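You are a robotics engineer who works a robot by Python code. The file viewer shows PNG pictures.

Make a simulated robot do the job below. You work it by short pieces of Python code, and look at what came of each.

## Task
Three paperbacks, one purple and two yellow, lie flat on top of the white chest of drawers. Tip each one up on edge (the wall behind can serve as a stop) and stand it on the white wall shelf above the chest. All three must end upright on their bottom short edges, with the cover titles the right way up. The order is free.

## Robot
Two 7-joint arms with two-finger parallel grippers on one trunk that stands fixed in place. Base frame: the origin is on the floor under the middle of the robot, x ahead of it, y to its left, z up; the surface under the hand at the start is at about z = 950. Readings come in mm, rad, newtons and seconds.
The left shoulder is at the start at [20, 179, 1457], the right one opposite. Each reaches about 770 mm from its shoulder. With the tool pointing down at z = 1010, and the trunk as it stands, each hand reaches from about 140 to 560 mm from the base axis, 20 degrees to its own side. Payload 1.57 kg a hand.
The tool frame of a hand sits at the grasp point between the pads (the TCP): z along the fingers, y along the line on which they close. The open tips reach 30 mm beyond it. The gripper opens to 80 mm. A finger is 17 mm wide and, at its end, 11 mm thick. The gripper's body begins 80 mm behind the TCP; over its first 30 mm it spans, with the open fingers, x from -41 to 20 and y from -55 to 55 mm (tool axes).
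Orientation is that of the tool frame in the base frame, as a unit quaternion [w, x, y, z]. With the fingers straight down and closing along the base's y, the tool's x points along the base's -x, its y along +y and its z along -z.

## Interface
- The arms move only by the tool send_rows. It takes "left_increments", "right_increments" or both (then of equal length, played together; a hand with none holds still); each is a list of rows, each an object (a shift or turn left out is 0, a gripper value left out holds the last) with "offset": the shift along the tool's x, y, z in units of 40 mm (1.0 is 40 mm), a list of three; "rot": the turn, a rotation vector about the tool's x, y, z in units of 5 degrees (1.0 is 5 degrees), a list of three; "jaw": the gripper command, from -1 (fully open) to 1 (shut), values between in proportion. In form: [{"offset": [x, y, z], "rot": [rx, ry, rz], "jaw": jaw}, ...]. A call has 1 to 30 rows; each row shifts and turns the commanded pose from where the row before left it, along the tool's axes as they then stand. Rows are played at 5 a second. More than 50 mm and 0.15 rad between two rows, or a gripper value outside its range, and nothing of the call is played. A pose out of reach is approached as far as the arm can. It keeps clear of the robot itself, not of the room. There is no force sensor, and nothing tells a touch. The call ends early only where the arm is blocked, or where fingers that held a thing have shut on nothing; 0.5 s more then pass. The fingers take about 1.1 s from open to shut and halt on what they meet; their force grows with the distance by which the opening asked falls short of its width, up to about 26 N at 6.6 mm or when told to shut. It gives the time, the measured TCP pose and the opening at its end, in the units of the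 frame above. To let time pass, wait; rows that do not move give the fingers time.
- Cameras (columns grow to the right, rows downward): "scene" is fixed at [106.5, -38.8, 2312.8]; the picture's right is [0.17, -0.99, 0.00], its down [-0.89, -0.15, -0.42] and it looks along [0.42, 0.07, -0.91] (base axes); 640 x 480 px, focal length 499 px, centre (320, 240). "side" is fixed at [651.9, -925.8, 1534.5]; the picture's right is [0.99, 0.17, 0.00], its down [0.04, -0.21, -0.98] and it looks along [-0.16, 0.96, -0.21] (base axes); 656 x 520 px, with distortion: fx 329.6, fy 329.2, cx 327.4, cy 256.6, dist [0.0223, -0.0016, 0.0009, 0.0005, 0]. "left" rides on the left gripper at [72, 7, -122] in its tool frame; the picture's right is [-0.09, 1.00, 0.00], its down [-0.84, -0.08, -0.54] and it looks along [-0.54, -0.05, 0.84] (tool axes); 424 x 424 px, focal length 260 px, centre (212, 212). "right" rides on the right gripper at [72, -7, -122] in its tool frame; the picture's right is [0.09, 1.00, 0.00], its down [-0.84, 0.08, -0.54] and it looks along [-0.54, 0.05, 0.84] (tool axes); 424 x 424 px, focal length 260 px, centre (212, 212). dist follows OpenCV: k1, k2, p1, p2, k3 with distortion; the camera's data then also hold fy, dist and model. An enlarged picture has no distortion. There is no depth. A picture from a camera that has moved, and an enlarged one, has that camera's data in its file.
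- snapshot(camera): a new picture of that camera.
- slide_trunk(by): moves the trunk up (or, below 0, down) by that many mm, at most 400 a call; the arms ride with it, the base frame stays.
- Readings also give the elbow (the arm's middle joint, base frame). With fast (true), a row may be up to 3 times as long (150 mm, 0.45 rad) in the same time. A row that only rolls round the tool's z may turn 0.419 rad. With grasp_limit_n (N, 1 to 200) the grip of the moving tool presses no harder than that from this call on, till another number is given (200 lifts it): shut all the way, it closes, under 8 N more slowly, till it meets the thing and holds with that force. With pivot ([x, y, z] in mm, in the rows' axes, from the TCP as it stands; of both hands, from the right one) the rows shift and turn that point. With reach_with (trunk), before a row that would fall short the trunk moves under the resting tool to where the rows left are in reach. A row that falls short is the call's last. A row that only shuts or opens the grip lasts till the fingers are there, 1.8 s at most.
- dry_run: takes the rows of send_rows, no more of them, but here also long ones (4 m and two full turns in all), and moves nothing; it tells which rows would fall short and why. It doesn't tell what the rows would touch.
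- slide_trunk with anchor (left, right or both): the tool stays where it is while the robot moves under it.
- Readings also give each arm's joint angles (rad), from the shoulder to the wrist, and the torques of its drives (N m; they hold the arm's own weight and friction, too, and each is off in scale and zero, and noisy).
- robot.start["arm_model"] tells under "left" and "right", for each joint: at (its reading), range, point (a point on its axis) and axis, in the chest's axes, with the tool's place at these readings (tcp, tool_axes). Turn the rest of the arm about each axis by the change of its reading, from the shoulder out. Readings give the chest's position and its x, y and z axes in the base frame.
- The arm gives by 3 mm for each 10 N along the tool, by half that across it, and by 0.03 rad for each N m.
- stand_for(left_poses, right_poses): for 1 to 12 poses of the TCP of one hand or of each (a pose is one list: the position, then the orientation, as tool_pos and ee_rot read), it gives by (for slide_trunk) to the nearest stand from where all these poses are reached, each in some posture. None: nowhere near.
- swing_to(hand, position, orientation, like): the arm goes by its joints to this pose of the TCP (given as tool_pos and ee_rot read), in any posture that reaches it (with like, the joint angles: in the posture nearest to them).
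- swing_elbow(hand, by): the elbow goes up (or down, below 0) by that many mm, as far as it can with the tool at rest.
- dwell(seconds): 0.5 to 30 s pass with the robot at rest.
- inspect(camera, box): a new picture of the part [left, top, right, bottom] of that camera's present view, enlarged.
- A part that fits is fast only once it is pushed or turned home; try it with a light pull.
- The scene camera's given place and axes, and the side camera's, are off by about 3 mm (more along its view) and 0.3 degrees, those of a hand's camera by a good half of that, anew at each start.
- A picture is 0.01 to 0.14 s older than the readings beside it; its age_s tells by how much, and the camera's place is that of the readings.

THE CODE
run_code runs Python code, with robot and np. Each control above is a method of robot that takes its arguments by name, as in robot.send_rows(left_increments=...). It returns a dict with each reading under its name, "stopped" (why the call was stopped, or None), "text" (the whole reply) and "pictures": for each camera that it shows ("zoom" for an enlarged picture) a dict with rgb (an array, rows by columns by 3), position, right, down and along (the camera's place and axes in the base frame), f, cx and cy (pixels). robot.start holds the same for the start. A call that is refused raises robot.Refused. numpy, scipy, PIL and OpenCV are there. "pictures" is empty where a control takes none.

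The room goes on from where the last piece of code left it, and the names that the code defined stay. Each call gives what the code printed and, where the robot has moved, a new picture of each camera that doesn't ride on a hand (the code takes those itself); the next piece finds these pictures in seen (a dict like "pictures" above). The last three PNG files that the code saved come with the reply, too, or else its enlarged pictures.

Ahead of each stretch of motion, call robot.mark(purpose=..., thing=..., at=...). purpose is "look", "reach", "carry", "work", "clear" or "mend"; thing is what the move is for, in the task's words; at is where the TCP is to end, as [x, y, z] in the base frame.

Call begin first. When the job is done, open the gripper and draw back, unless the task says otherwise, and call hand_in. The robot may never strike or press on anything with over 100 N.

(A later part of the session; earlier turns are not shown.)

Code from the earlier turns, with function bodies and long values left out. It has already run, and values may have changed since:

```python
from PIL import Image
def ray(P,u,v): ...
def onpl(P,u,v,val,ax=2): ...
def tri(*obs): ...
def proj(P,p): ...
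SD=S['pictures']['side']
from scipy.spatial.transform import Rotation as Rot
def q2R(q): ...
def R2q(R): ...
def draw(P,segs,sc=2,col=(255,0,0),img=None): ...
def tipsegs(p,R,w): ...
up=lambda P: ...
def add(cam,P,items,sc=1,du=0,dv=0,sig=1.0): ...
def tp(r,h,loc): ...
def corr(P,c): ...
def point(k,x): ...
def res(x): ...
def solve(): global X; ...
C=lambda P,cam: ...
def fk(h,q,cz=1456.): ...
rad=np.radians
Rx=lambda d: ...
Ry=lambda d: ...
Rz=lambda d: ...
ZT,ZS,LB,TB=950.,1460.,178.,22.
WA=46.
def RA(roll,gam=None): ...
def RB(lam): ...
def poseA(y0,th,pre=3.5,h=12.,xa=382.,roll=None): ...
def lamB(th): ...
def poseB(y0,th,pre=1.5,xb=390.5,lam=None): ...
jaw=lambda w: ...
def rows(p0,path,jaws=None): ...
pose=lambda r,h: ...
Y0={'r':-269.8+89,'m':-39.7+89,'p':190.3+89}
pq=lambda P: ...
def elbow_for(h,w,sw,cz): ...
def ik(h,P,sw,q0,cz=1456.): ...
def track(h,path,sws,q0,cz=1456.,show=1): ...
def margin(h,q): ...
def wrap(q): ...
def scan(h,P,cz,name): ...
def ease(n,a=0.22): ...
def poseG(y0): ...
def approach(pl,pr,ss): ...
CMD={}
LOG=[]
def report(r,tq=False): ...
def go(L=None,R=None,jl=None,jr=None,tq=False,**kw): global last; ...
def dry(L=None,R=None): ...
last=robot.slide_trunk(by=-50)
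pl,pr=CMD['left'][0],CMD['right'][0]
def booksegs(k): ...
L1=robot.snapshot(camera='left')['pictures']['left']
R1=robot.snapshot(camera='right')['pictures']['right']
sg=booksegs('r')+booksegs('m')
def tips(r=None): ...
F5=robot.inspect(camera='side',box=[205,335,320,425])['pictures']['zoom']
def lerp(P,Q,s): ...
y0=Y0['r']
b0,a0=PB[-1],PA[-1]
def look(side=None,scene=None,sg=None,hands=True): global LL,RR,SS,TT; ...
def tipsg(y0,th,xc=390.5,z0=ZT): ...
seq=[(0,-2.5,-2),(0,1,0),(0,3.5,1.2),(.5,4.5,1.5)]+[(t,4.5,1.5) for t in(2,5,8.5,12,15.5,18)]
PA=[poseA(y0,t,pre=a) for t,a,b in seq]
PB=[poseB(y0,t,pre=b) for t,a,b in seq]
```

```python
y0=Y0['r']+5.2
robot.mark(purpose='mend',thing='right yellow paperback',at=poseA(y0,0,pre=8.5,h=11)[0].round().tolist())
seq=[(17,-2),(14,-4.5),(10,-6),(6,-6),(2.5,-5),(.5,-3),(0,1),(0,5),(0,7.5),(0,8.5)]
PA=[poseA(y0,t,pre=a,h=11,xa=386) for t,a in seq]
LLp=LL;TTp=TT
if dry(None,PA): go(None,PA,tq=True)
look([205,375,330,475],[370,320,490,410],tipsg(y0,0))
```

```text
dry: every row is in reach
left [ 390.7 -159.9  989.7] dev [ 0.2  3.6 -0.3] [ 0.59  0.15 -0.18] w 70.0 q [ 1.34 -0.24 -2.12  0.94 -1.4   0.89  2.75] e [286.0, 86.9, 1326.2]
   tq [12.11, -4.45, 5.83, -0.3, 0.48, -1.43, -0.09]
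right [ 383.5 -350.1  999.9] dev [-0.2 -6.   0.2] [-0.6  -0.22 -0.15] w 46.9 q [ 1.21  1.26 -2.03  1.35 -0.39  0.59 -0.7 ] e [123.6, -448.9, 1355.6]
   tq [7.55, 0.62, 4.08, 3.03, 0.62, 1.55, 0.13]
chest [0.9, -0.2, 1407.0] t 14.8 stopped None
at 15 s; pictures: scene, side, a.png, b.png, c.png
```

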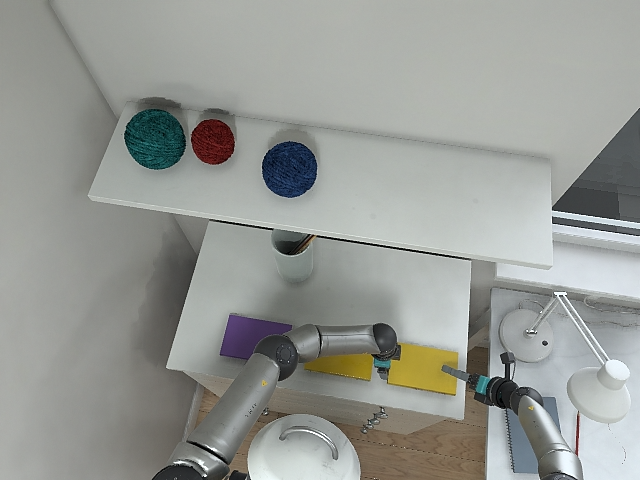

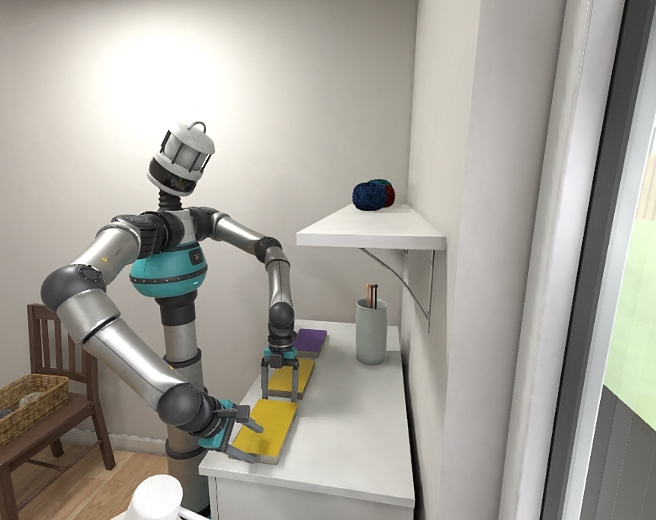

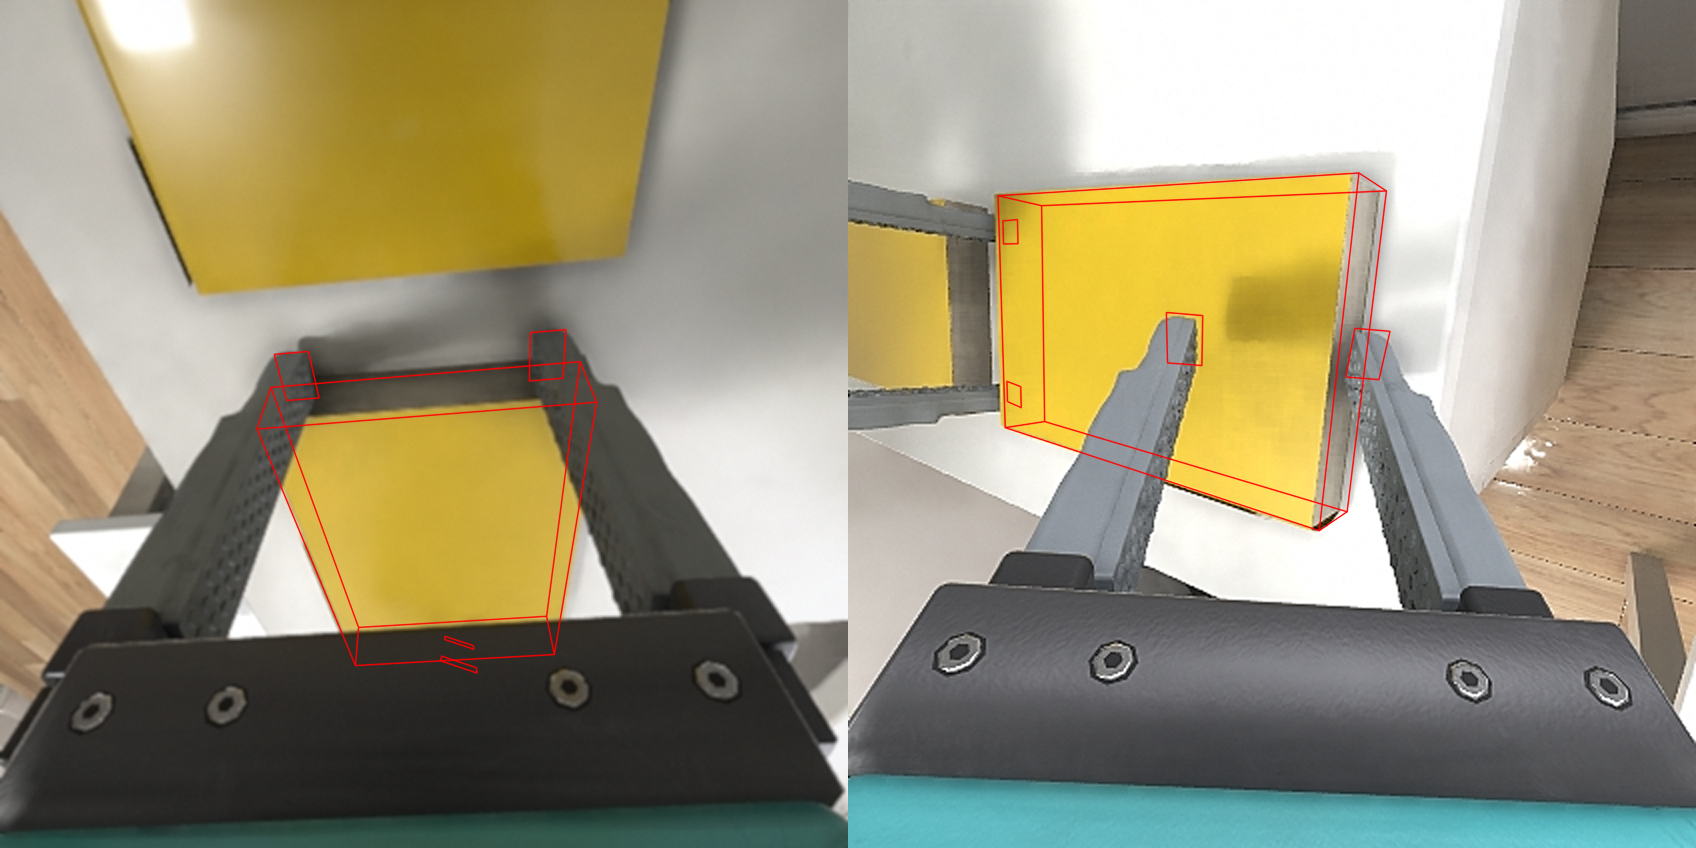

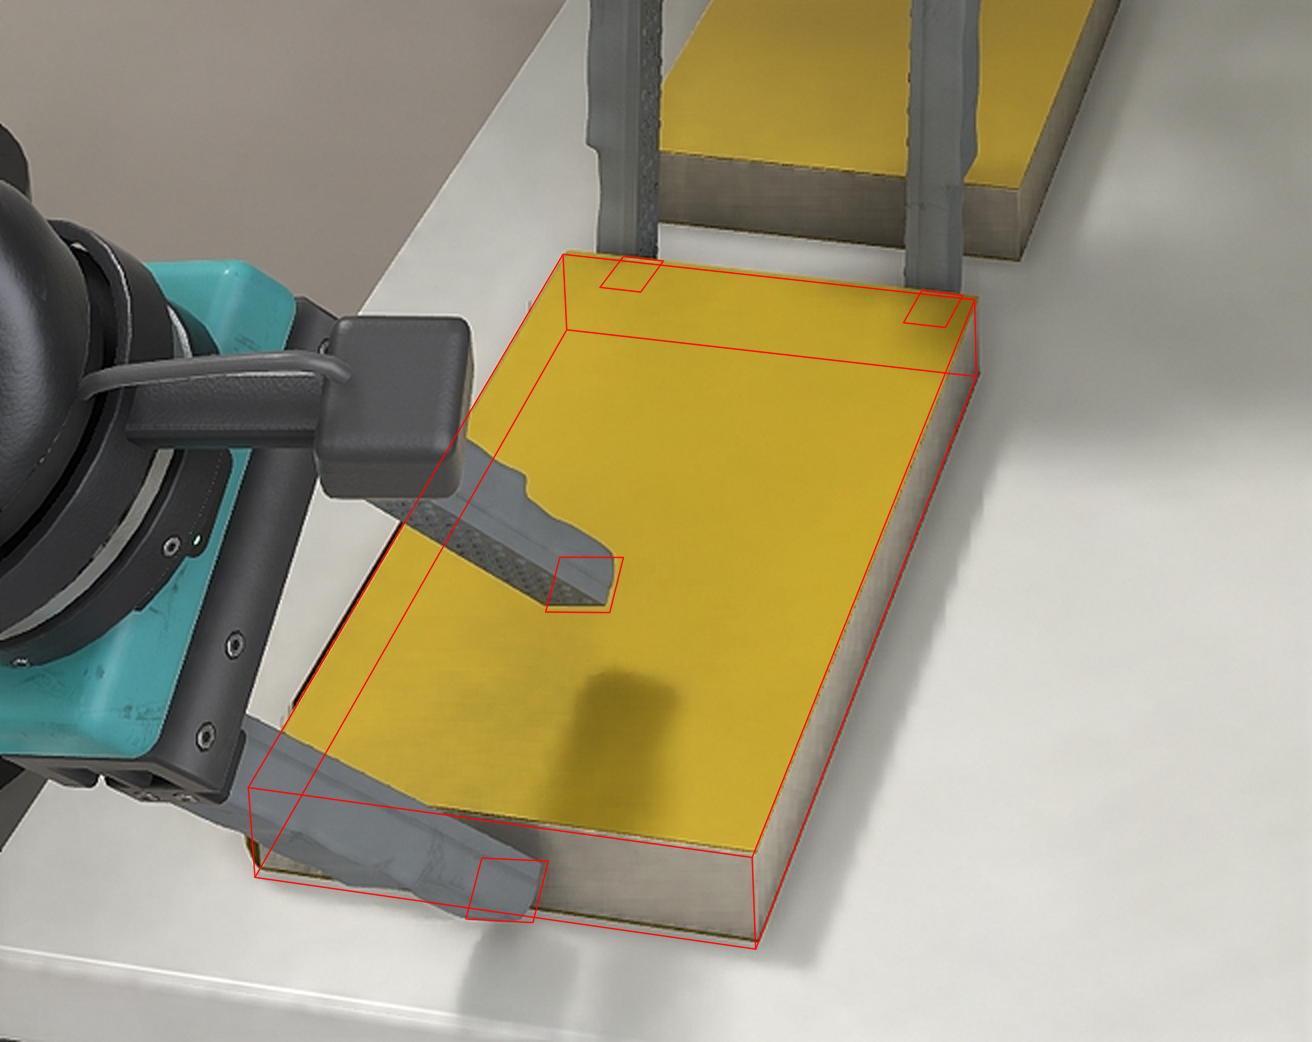

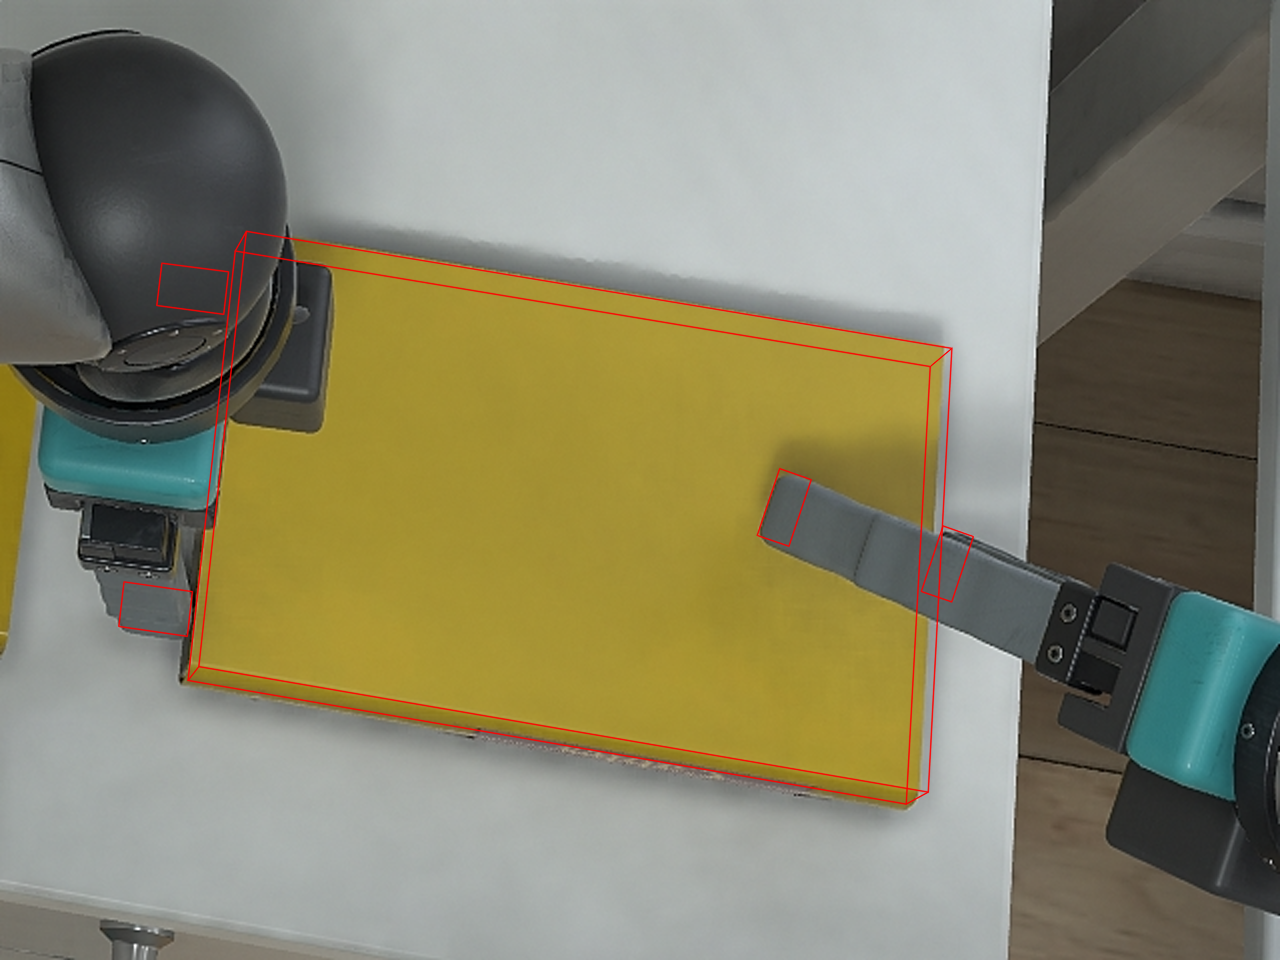

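```python
preA=lambda t:float(np.interp(t,[0,30,60,90],[10.5,9,6.2,4.2]))
preB=lambda t:float(np.interp(t,[0,30,60,75,90],[6.5,5,2,0,-3]))
tA=lambda y0,t,pre=None:poseA(y0,t,pre=preA(t) if pre is None else pre,h=11,xa=386)
tB=lambda y0,t,pre=None:poseB(y0,t,pre=preB(t) if pre is None else pre)
def force(h,r,r0):
    q=np.array(r[h+'_joint angles']);tip=lambda q:(lambda p,R,_:p+30*R[:,2])(*fk(h,q))
    J=np.array([(tip(q+1e-4*np.eye(7)[i])-tip(q))/1e-4 for i in range(7)])/1000
    w=np.array([1,1,1,1,4,4,4.]);d=np.array(r[h+'_joint torques'])-r0[h+'_joint torques']
    return np.linalg.lstsq(J*w[:,None],d*w,rcond=None)[0].round(1)
print('left pushes with',force('left',LOG[-1],LOG[-2]))
robot.mark(purpose='work',thing='right yellow paperback',at=tA(y0,90)[0].round().tolist())
ths=[.4,1.5,3.5,6,9,12,14]
PA=[tA(y0,0,9.8)]+[tA(y0,t) for t in ths];PB=[tB(y0,0,4.5)]+[tB(y0,t) for t in ths]
if dry(PB,PA): go(PB,PA,tq=True)
print('left pushes with',force('left',LOG[-1],LOG[2]))
look([205,365,330,465],[370,320,490,410],tipsg(y0,14))
```

```text
left pushes with [-0.2 -6.1  0.8]
dry: every row is in reach
left [ 391.9 -156.8  989.3] dev [ 1.4  7.3 -1.1] [1.16 0.09 0.15] w 70.0 q [ 1.34 -0.24 -2.12  0.94 -1.4   0.9   2.75] e [286.3, 87.5, 1327.2]
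   tq [12.35, -6.19, 7.8, 1.21, 0.84, -2.47, -0.17]
right [ 383.1 -337.3 1040. ] dev [-0.6 -5.8  0.2] [-1.29 -0.44 -0.43] w 47.5 q [ 1.46  1.36 -2.14  1.61 -0.88  0.51 -0.23] e [100.8, -458.4, 1381.7]
   tq [7.91, -4.0, 6.02, 4.61, 1.43, 0.77, 0.07]
chest [0.3, -0.6, 1407.4] t 16.9 stopped None
left pushes with [ -0.5 -10.7   1.7]
at 17 s; pictures: scene, side, a.png, b.png, c.png
```

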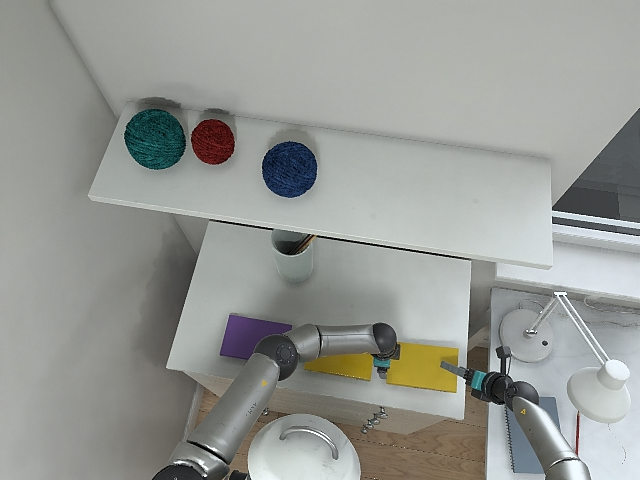

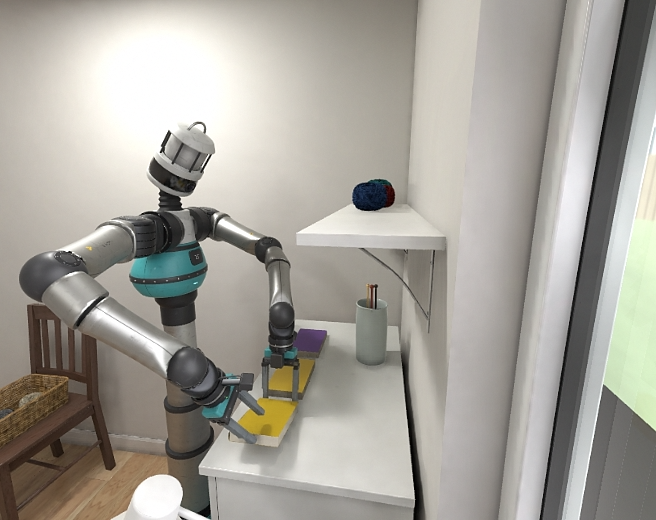

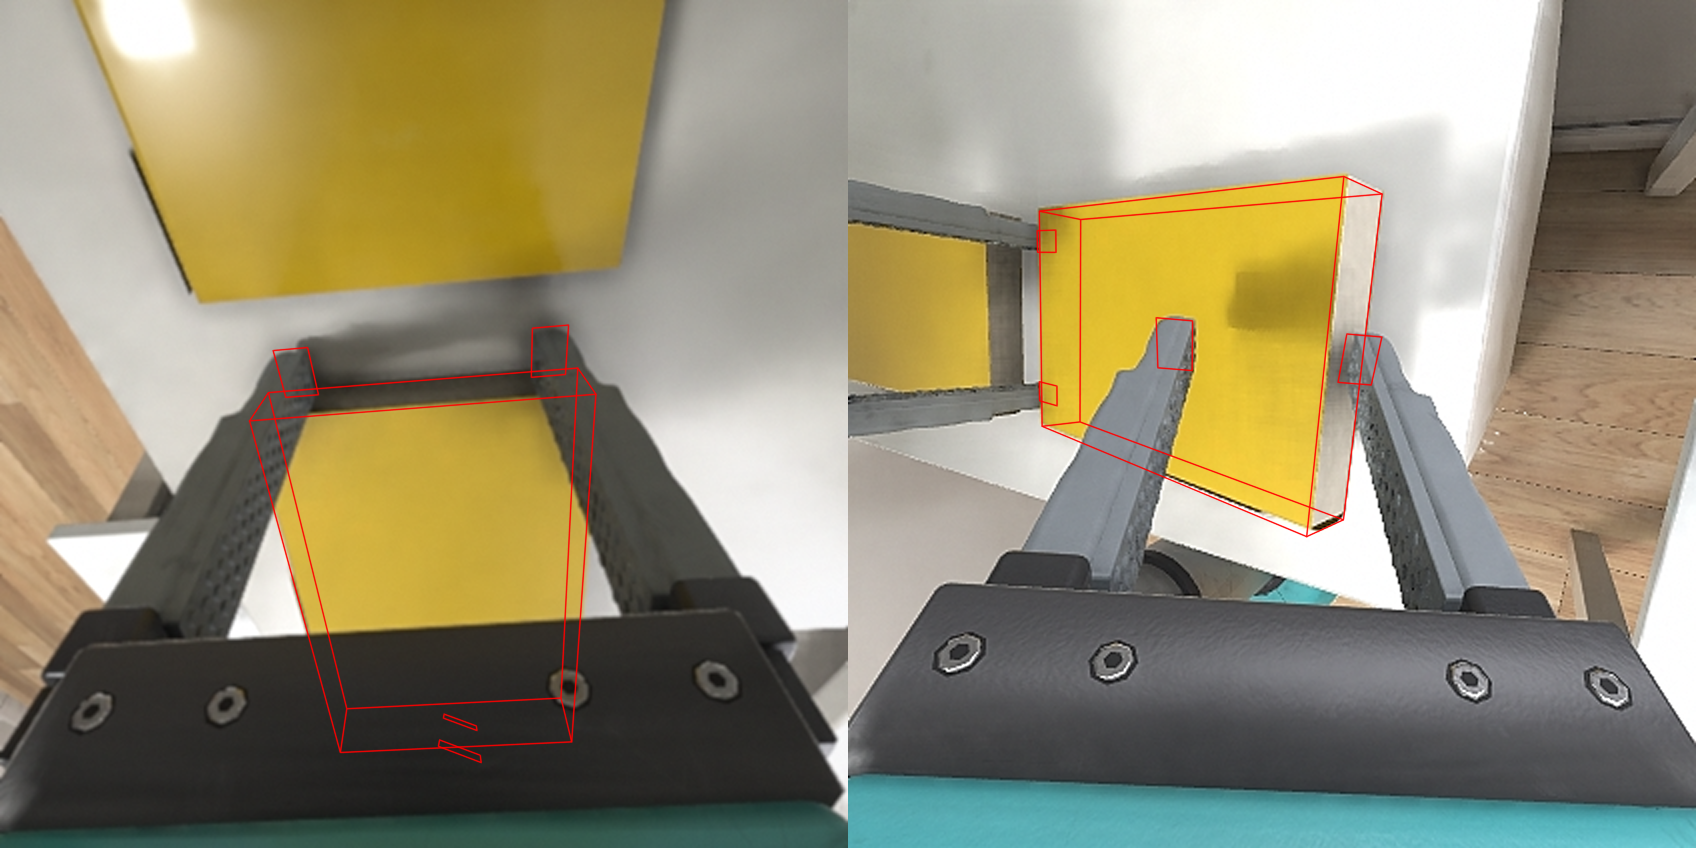

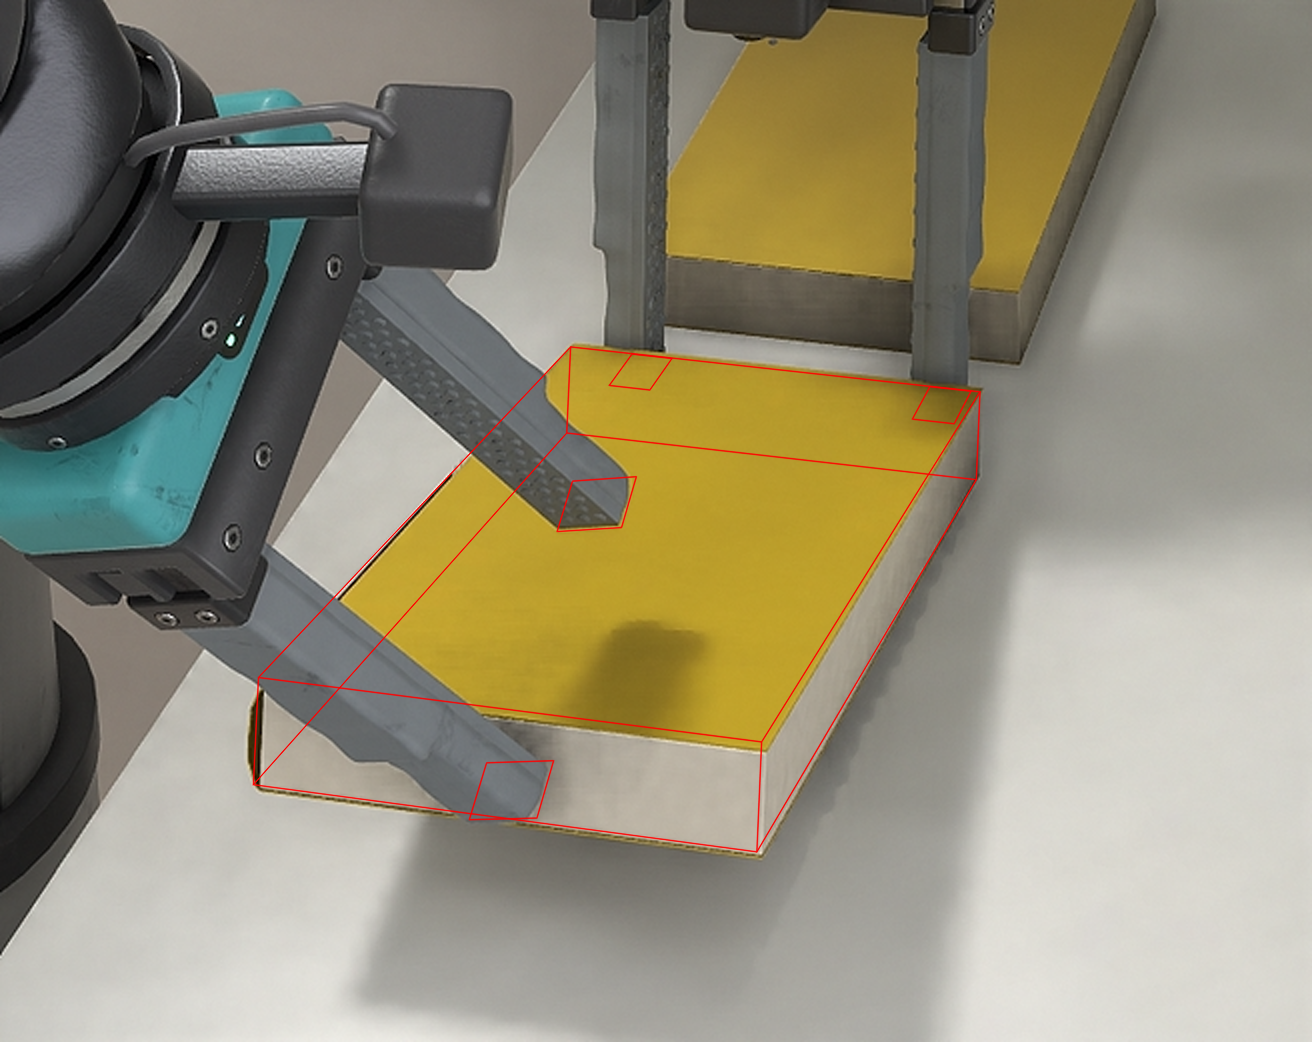

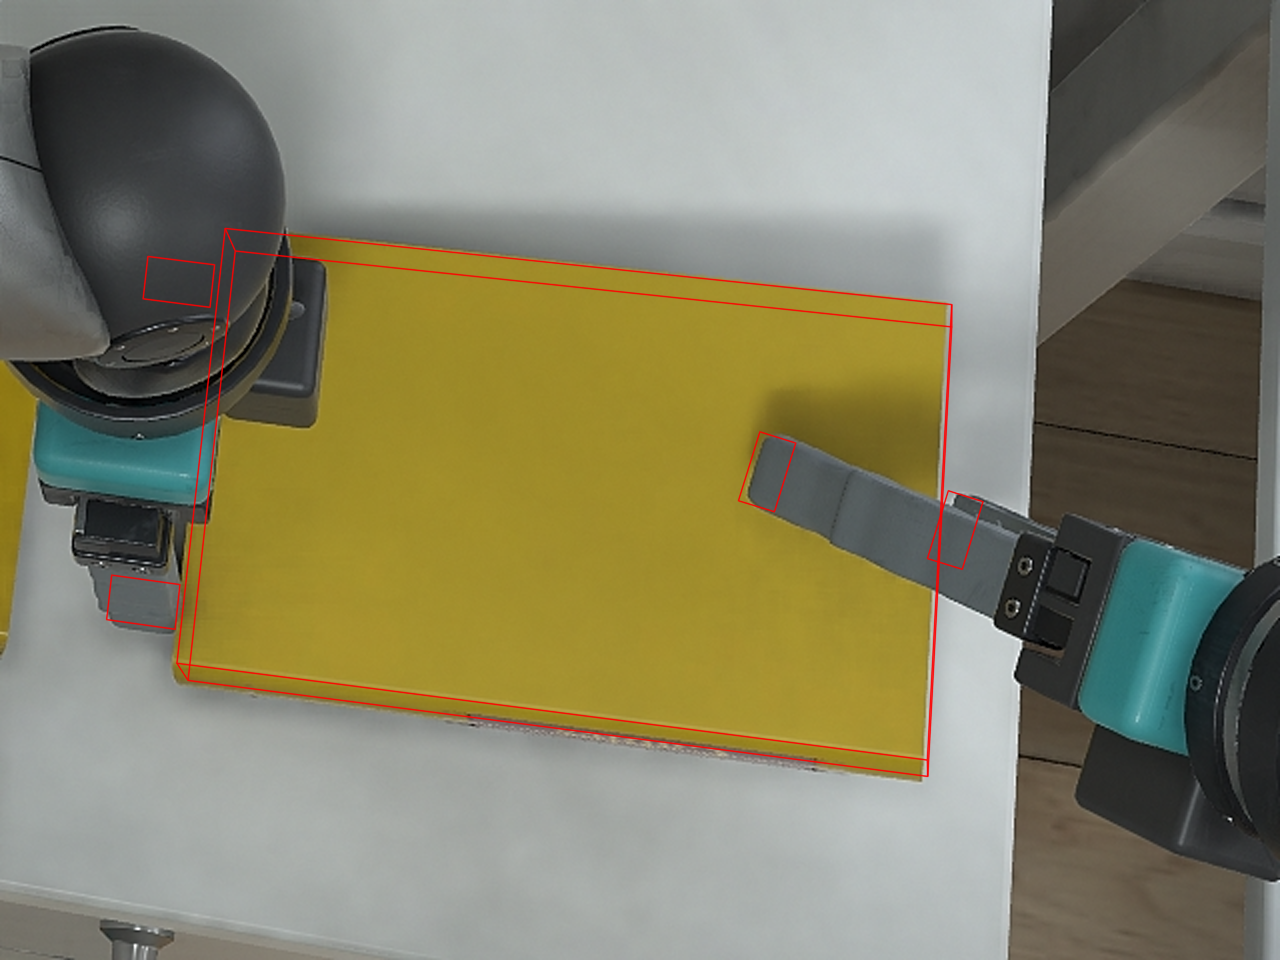

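```python
ths=14+48*ease(11,.2)
PA=[tA(y0,t) for t in ths];PB=[tB(y0,t) for t in ths]
if dry(PB+[tB(y0,t) for t in(70,80,90)],PA+[tA(y0,t) for t in(70,80,90)]): go(PB,PA,tq=True)
print('left pushes with',force('left',LOG[-1],LOG[2]))
look([205,330,345,440],[360,310,480,400],tipsg(y0,62))
```

```text
dry: every row is in reach
left [ 390.7 -142.7  982.7] dev [ 0.2 -0.3 -0.5] [-0.09  0.32 -0.05] w 70.0 q [ 1.34 -0.1  -2.1   1.11 -1.43  0.75  2.75] e [297.2, 127.7, 1326.4]
   tq [11.6, -0.82, 4.54, -0.58, 0.13, -0.08, -0.19]
right [ 384.4 -228.9 1142.3] dev [0.7 1.  0.4] [ 0.3  -0.02 -0.01] w 46.2 q [ 1.82  1.26 -2.12  2.16 -1.88  0.91  1.02] e [131.9, -450.5, 1419.3]
   tq [7.66, -1.97, 5.66, -0.02, -0.14, -0.34, -0.07]
chest [0.5, -0.5, 1407.3] t 19.3 stopped None
left pushes with [-0.6  0.1  0.8]
at 19 s; pictures: scene, side, a.png, b.png, c.png
```

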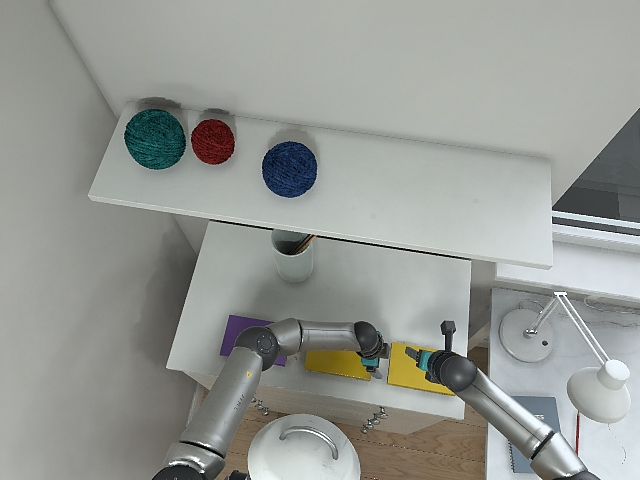

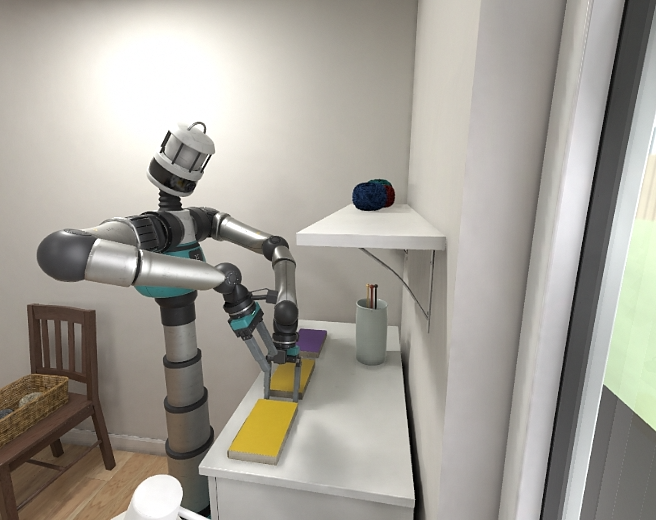

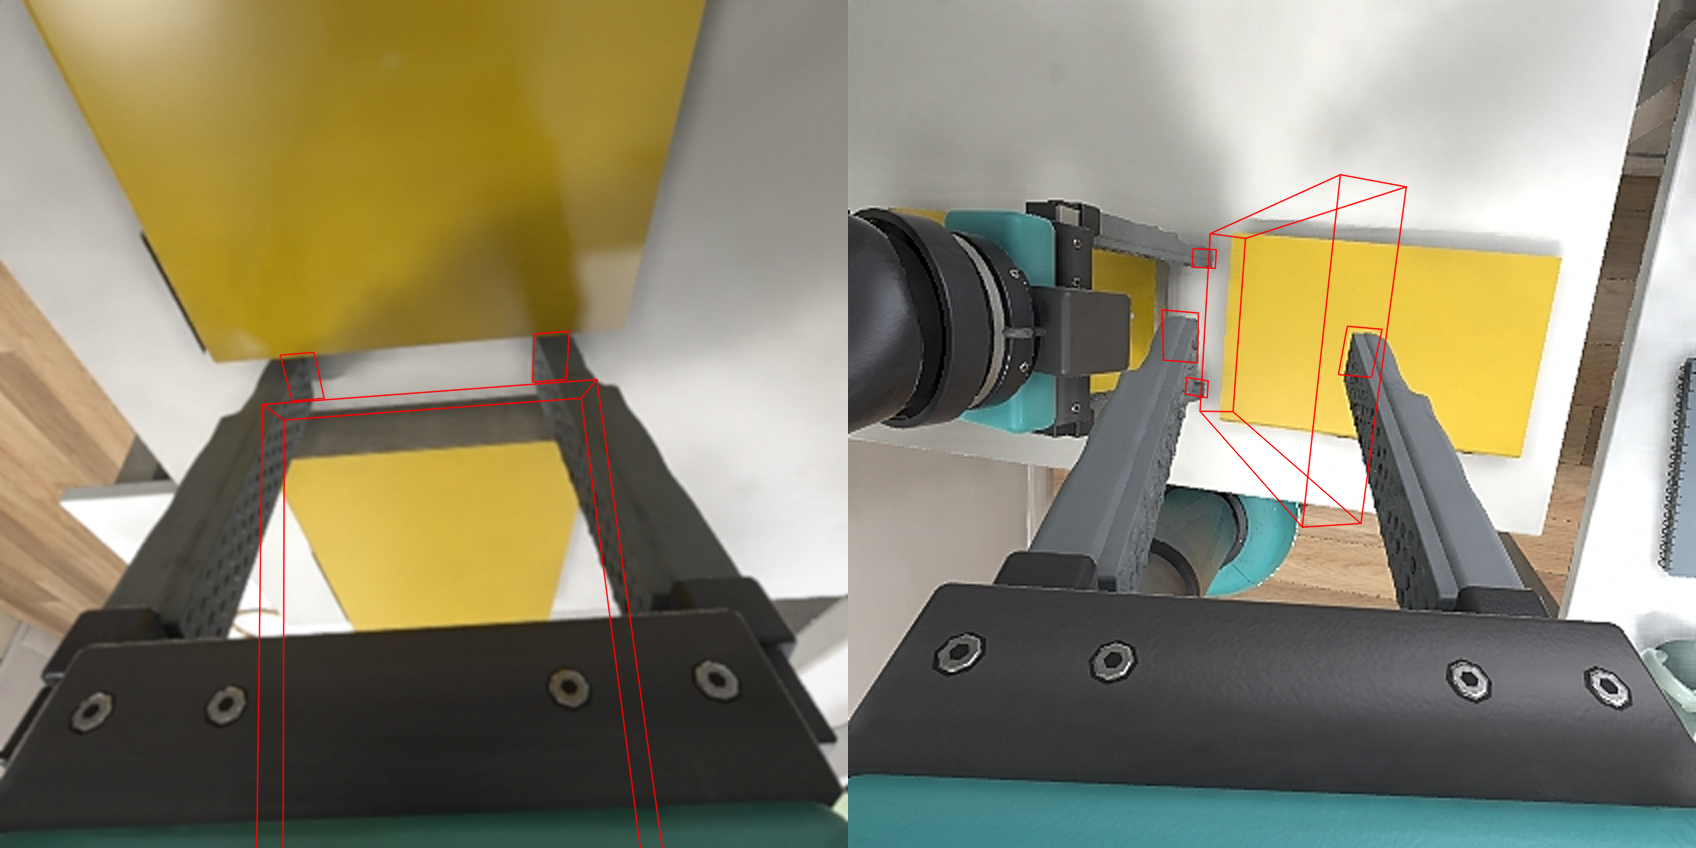

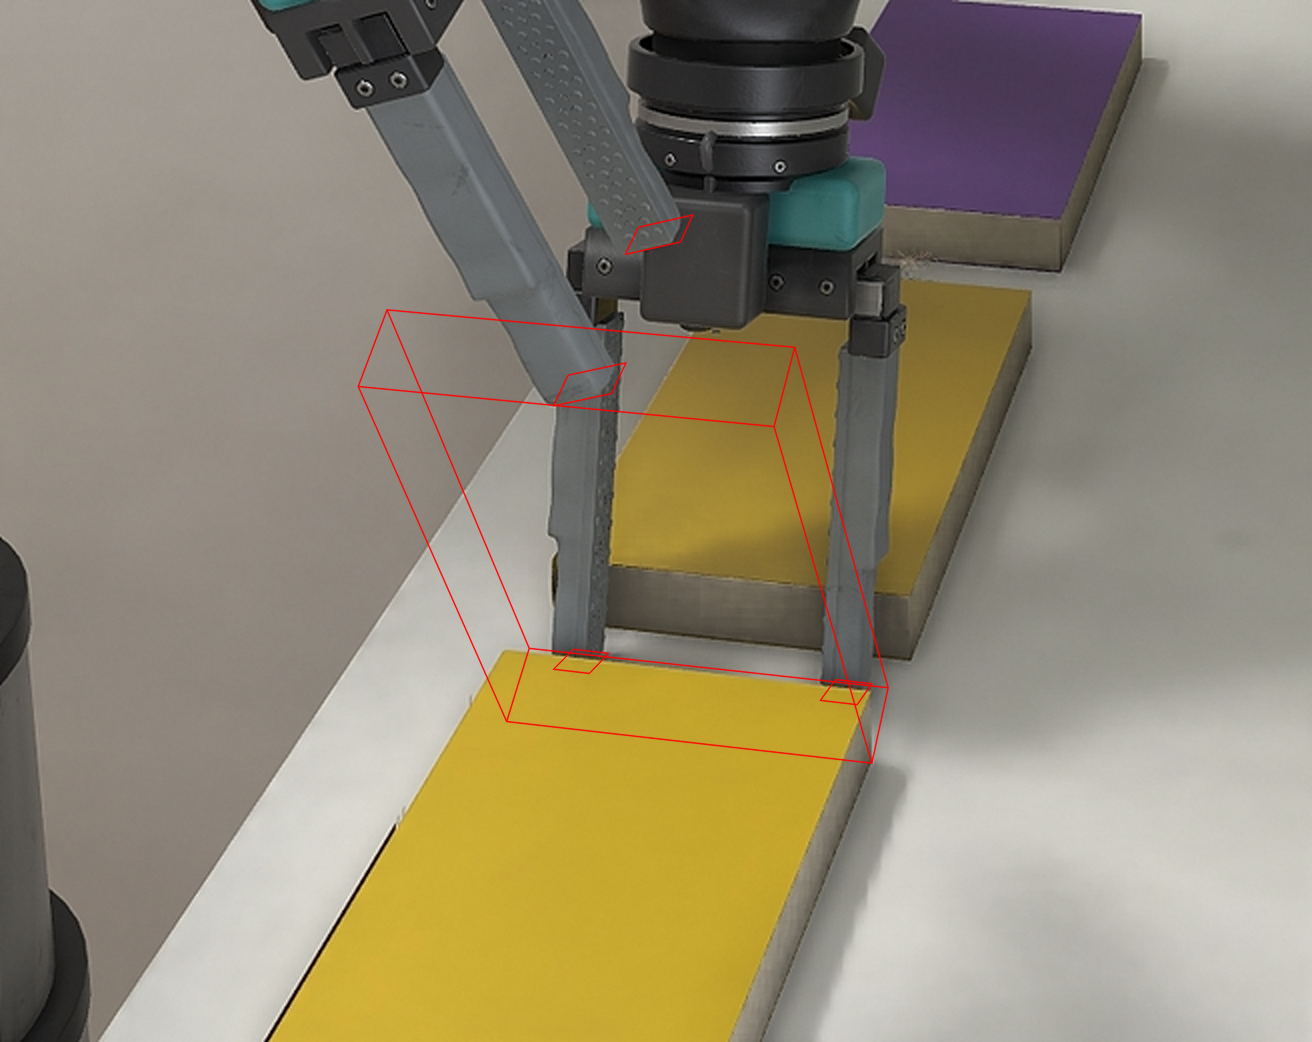

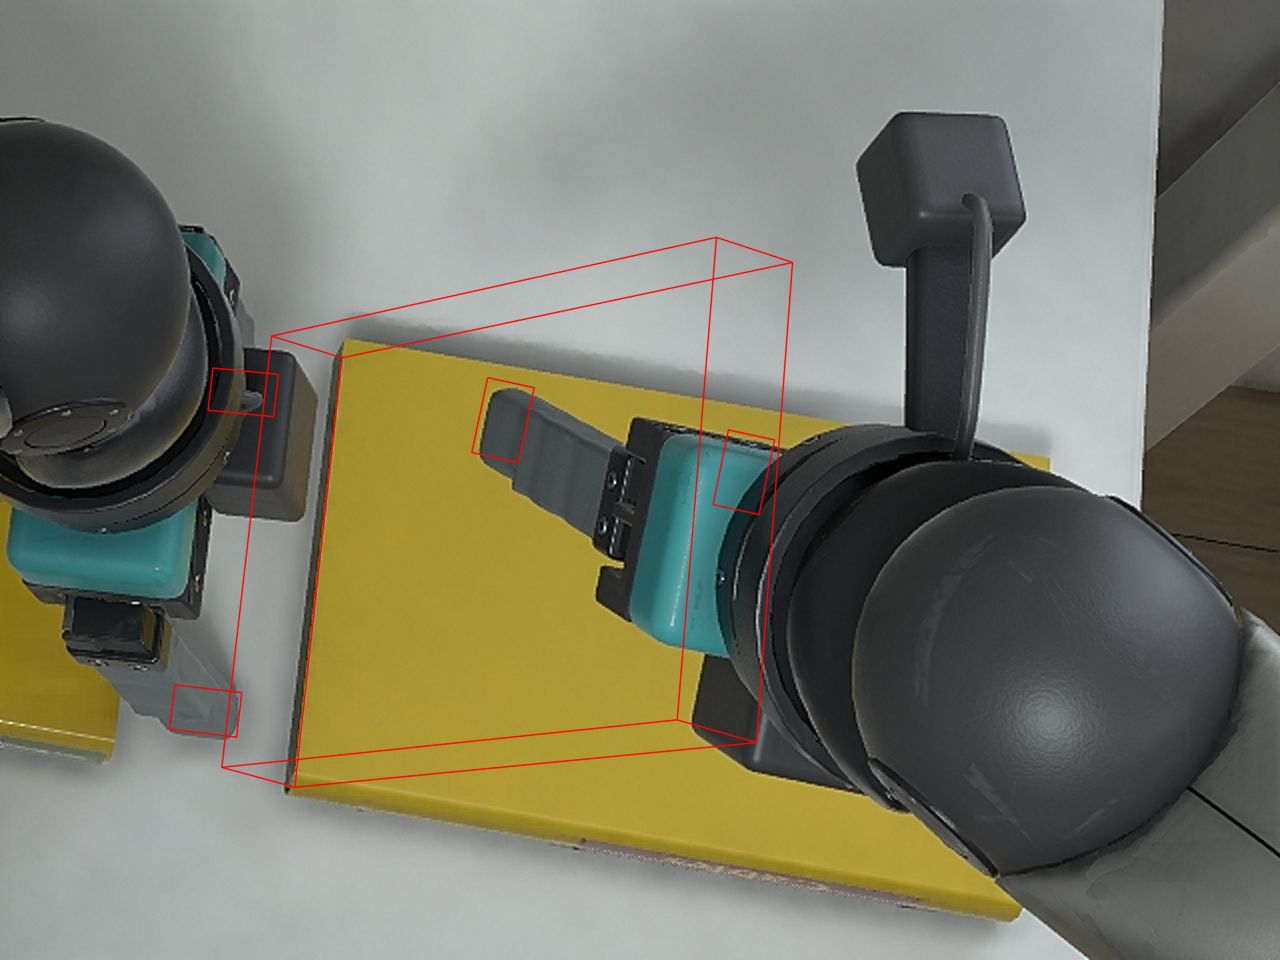

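```python
print('lamp shade edge',[onpl(C(seen['scene'],'scene'),567,388,z).round() for z in(1050,1100,1150)])
GAM=0
preA=lambda t:float(np.interp(t,[0,15,30,45,57,80,90],[12.5,11,9.3,8,7.2,6.8,5.2]))
preB=lambda t:float(np.interp(t,[0,30,45,60,75,90],[9,8.7,7,4,0,-3]))
rollA=lambda t:float(np.interp(t,[0,50,62,90],[34,34,28,0]))
HA=8.
def tA(y0,t,pre=None): return poseA(y0,t,pre=preA(t) if pre is None else pre,h=HA+np.interp(t,[0,90],[0,5]),xa=398,roll=rollA(t))
def tB(y0,t,pre=None):
    p,R=poseB(y0,t,pre=preB(t) if pre is None else pre);k=max(0,t-72)/18*22
    return p+k*np.array([0,-np.cos(rad(t)),np.sin(rad(t))]),R
def bez(P,ctrl,Q,ss):
    out=[]
    for s in ss:
        pts=[P[0]]+[np.array(c,float) for c in ctrl]+[Q[0]]
        while len(pts)>1:pts=[a+(b-a)*s for a,b in zip(pts,pts[1:])]
        out.append((pts[0],lerp(P,Q,s)[1]))
    return out
y0=-180.
robot.mark(purpose='mend',thing='right yellow paperback',at=tA(y0,0)[0].round().tolist())
a1=tA(y0,0,-3)
PA=bez(CMD['right'],[a1[0]+[0,0,90],a1[0]+[0,-14,6]],a1,ease(13,.25));PB=bez(CMD['left'],[],tB(y0,0,-8),ease(13,.25))
for a,b in((1.5,-3.5),(6,2),(10,6.5),(12.5,9)):PA.append(tA(y0,0,a));PB.append(tB(y0,0,b))
print([ (p+R@[0,WA/2,30]).round().tolist() for p,R in PA])
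ths=[1,3.5,7,11,14,15]
if dry(PB+[tB(y0,t) for t in range(10,91,10)],PA+[tA(y0,t) for t in range(10,91,10)]):
    go(PB,PA,tq=True);print('left pushes with',force('left',LOG[-1],LOG[2]))
    def tipzoom(half=26):
        u,v=proj(C(SD,'side'),tp(last,'right',(0,WA/2,30)))
        return C(robot.inspect(camera='side',box=[int(u-half*1.4),int(v-half),int(u+half*1.4),int(v+half)])['pictures']['zoom'],'side')
    K0=tipzoom()
    if not last['stopped']:
        robot.mark(purpose='work',thing='right yellow paperback',at=tA(y0,90)[0].round().tolist())
        go([tB(y0,t) for t in ths],[tA(y0,t) for t in ths],tq=True);print('left pushes with',force('left',LOG[-1],LOG[2]))
    K1=tipzoom();look(None,None,tipsg(y0,15))
    Image.fromarray(np.hstack([K0['rgb'],K1['rgb']])).save('b.png')
```

```text
lamp shade edge [array([ 382., -600., 1050.]), array([ 371., -578., 1100.]), array([ 360., -556., 1150.])]
[[394.0, -250.0, 1108.0], [397.0, -266.0, 1100.0], [401.0, -293.0, 1083.0], [405.0, -319.0, 1063.0], [407.0, -338.0, 1043.0], [409.0, -352.0, 1023.0], [410.0, -362.0, 1005.0], [410.0, -367.0, 989.0], [409.0, -369.0, 975.0], [408.0, -367.0, 965.0], [407.0, -364.0, 960.0], [407.0, -361.0, 958.0], [406.0, -361.0, 958.0], [406.0, -356.0, 958.0], [406.0, -352.0, 958.0], [406.0, -348.0, 958.0], [406.0, -346.0, 958.0]]
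dry: every row is in reach
left [ 392.8 -166.   988.7] dev [ 2.3  9.4 -2.4] [1.65 0.26 0.22] w 70.0 q [ 1.32 -0.29 -2.11  0.87 -1.39  0.93  2.73] e [279.8, 73.8, 1326.6]
   tq [12.07, -8.36, 8.44, 1.34, 1.07, -3.45, -0.18]
right [ 406.  -352.   996.2] dev [-0.5 -8.8  0.5] [-1.7  -0.19 -0.18] w 48.3 q [ 1.19  0.96 -1.93  0.85 -0.64  1.12 -0.5 ] e [194.9, -400.1, 1325.2]
   tq [10.79, -3.62, 5.54, 4.68, 2.68, 1.61, 0.1]
chest [0.3, -0.3, 1407.3] t 23.3 stopped None
left pushes with [  0.4 -15.3  -0.3]
left [ 390.9 -171.4  991.2] dev [ 0.4 -0.2  0.9] [-0.06  0.32 -0.11] w 70.0 q [ 1.32 -0.28 -2.1   0.89 -1.39  0.9   2.73] e [281.4, 75.5, 1327.4]
   tq [11.41, -1.11, 3.75, -0.54, 0.0, -0.17, -0.16]
right [ 406.5 -334.1 1039.9] dev [0.  2.6 0.4] [-0.17 -0.03  0.11] w 46.0 q [ 1.32  1.05 -1.94  1.06 -0.71  1.12 -0.36] e [178.8, -418.7, 1355.8]
   tq [10.17, 2.91, 4.66, -1.16, 0.47, 0.39, -0.06]
chest [0.4, -0.4, 1407.3] t 24.9 stopped None
left pushes with [ 0.1 -0.5 -1.2]
at 25 s; pictures: scene, side, a.png, b.png
```

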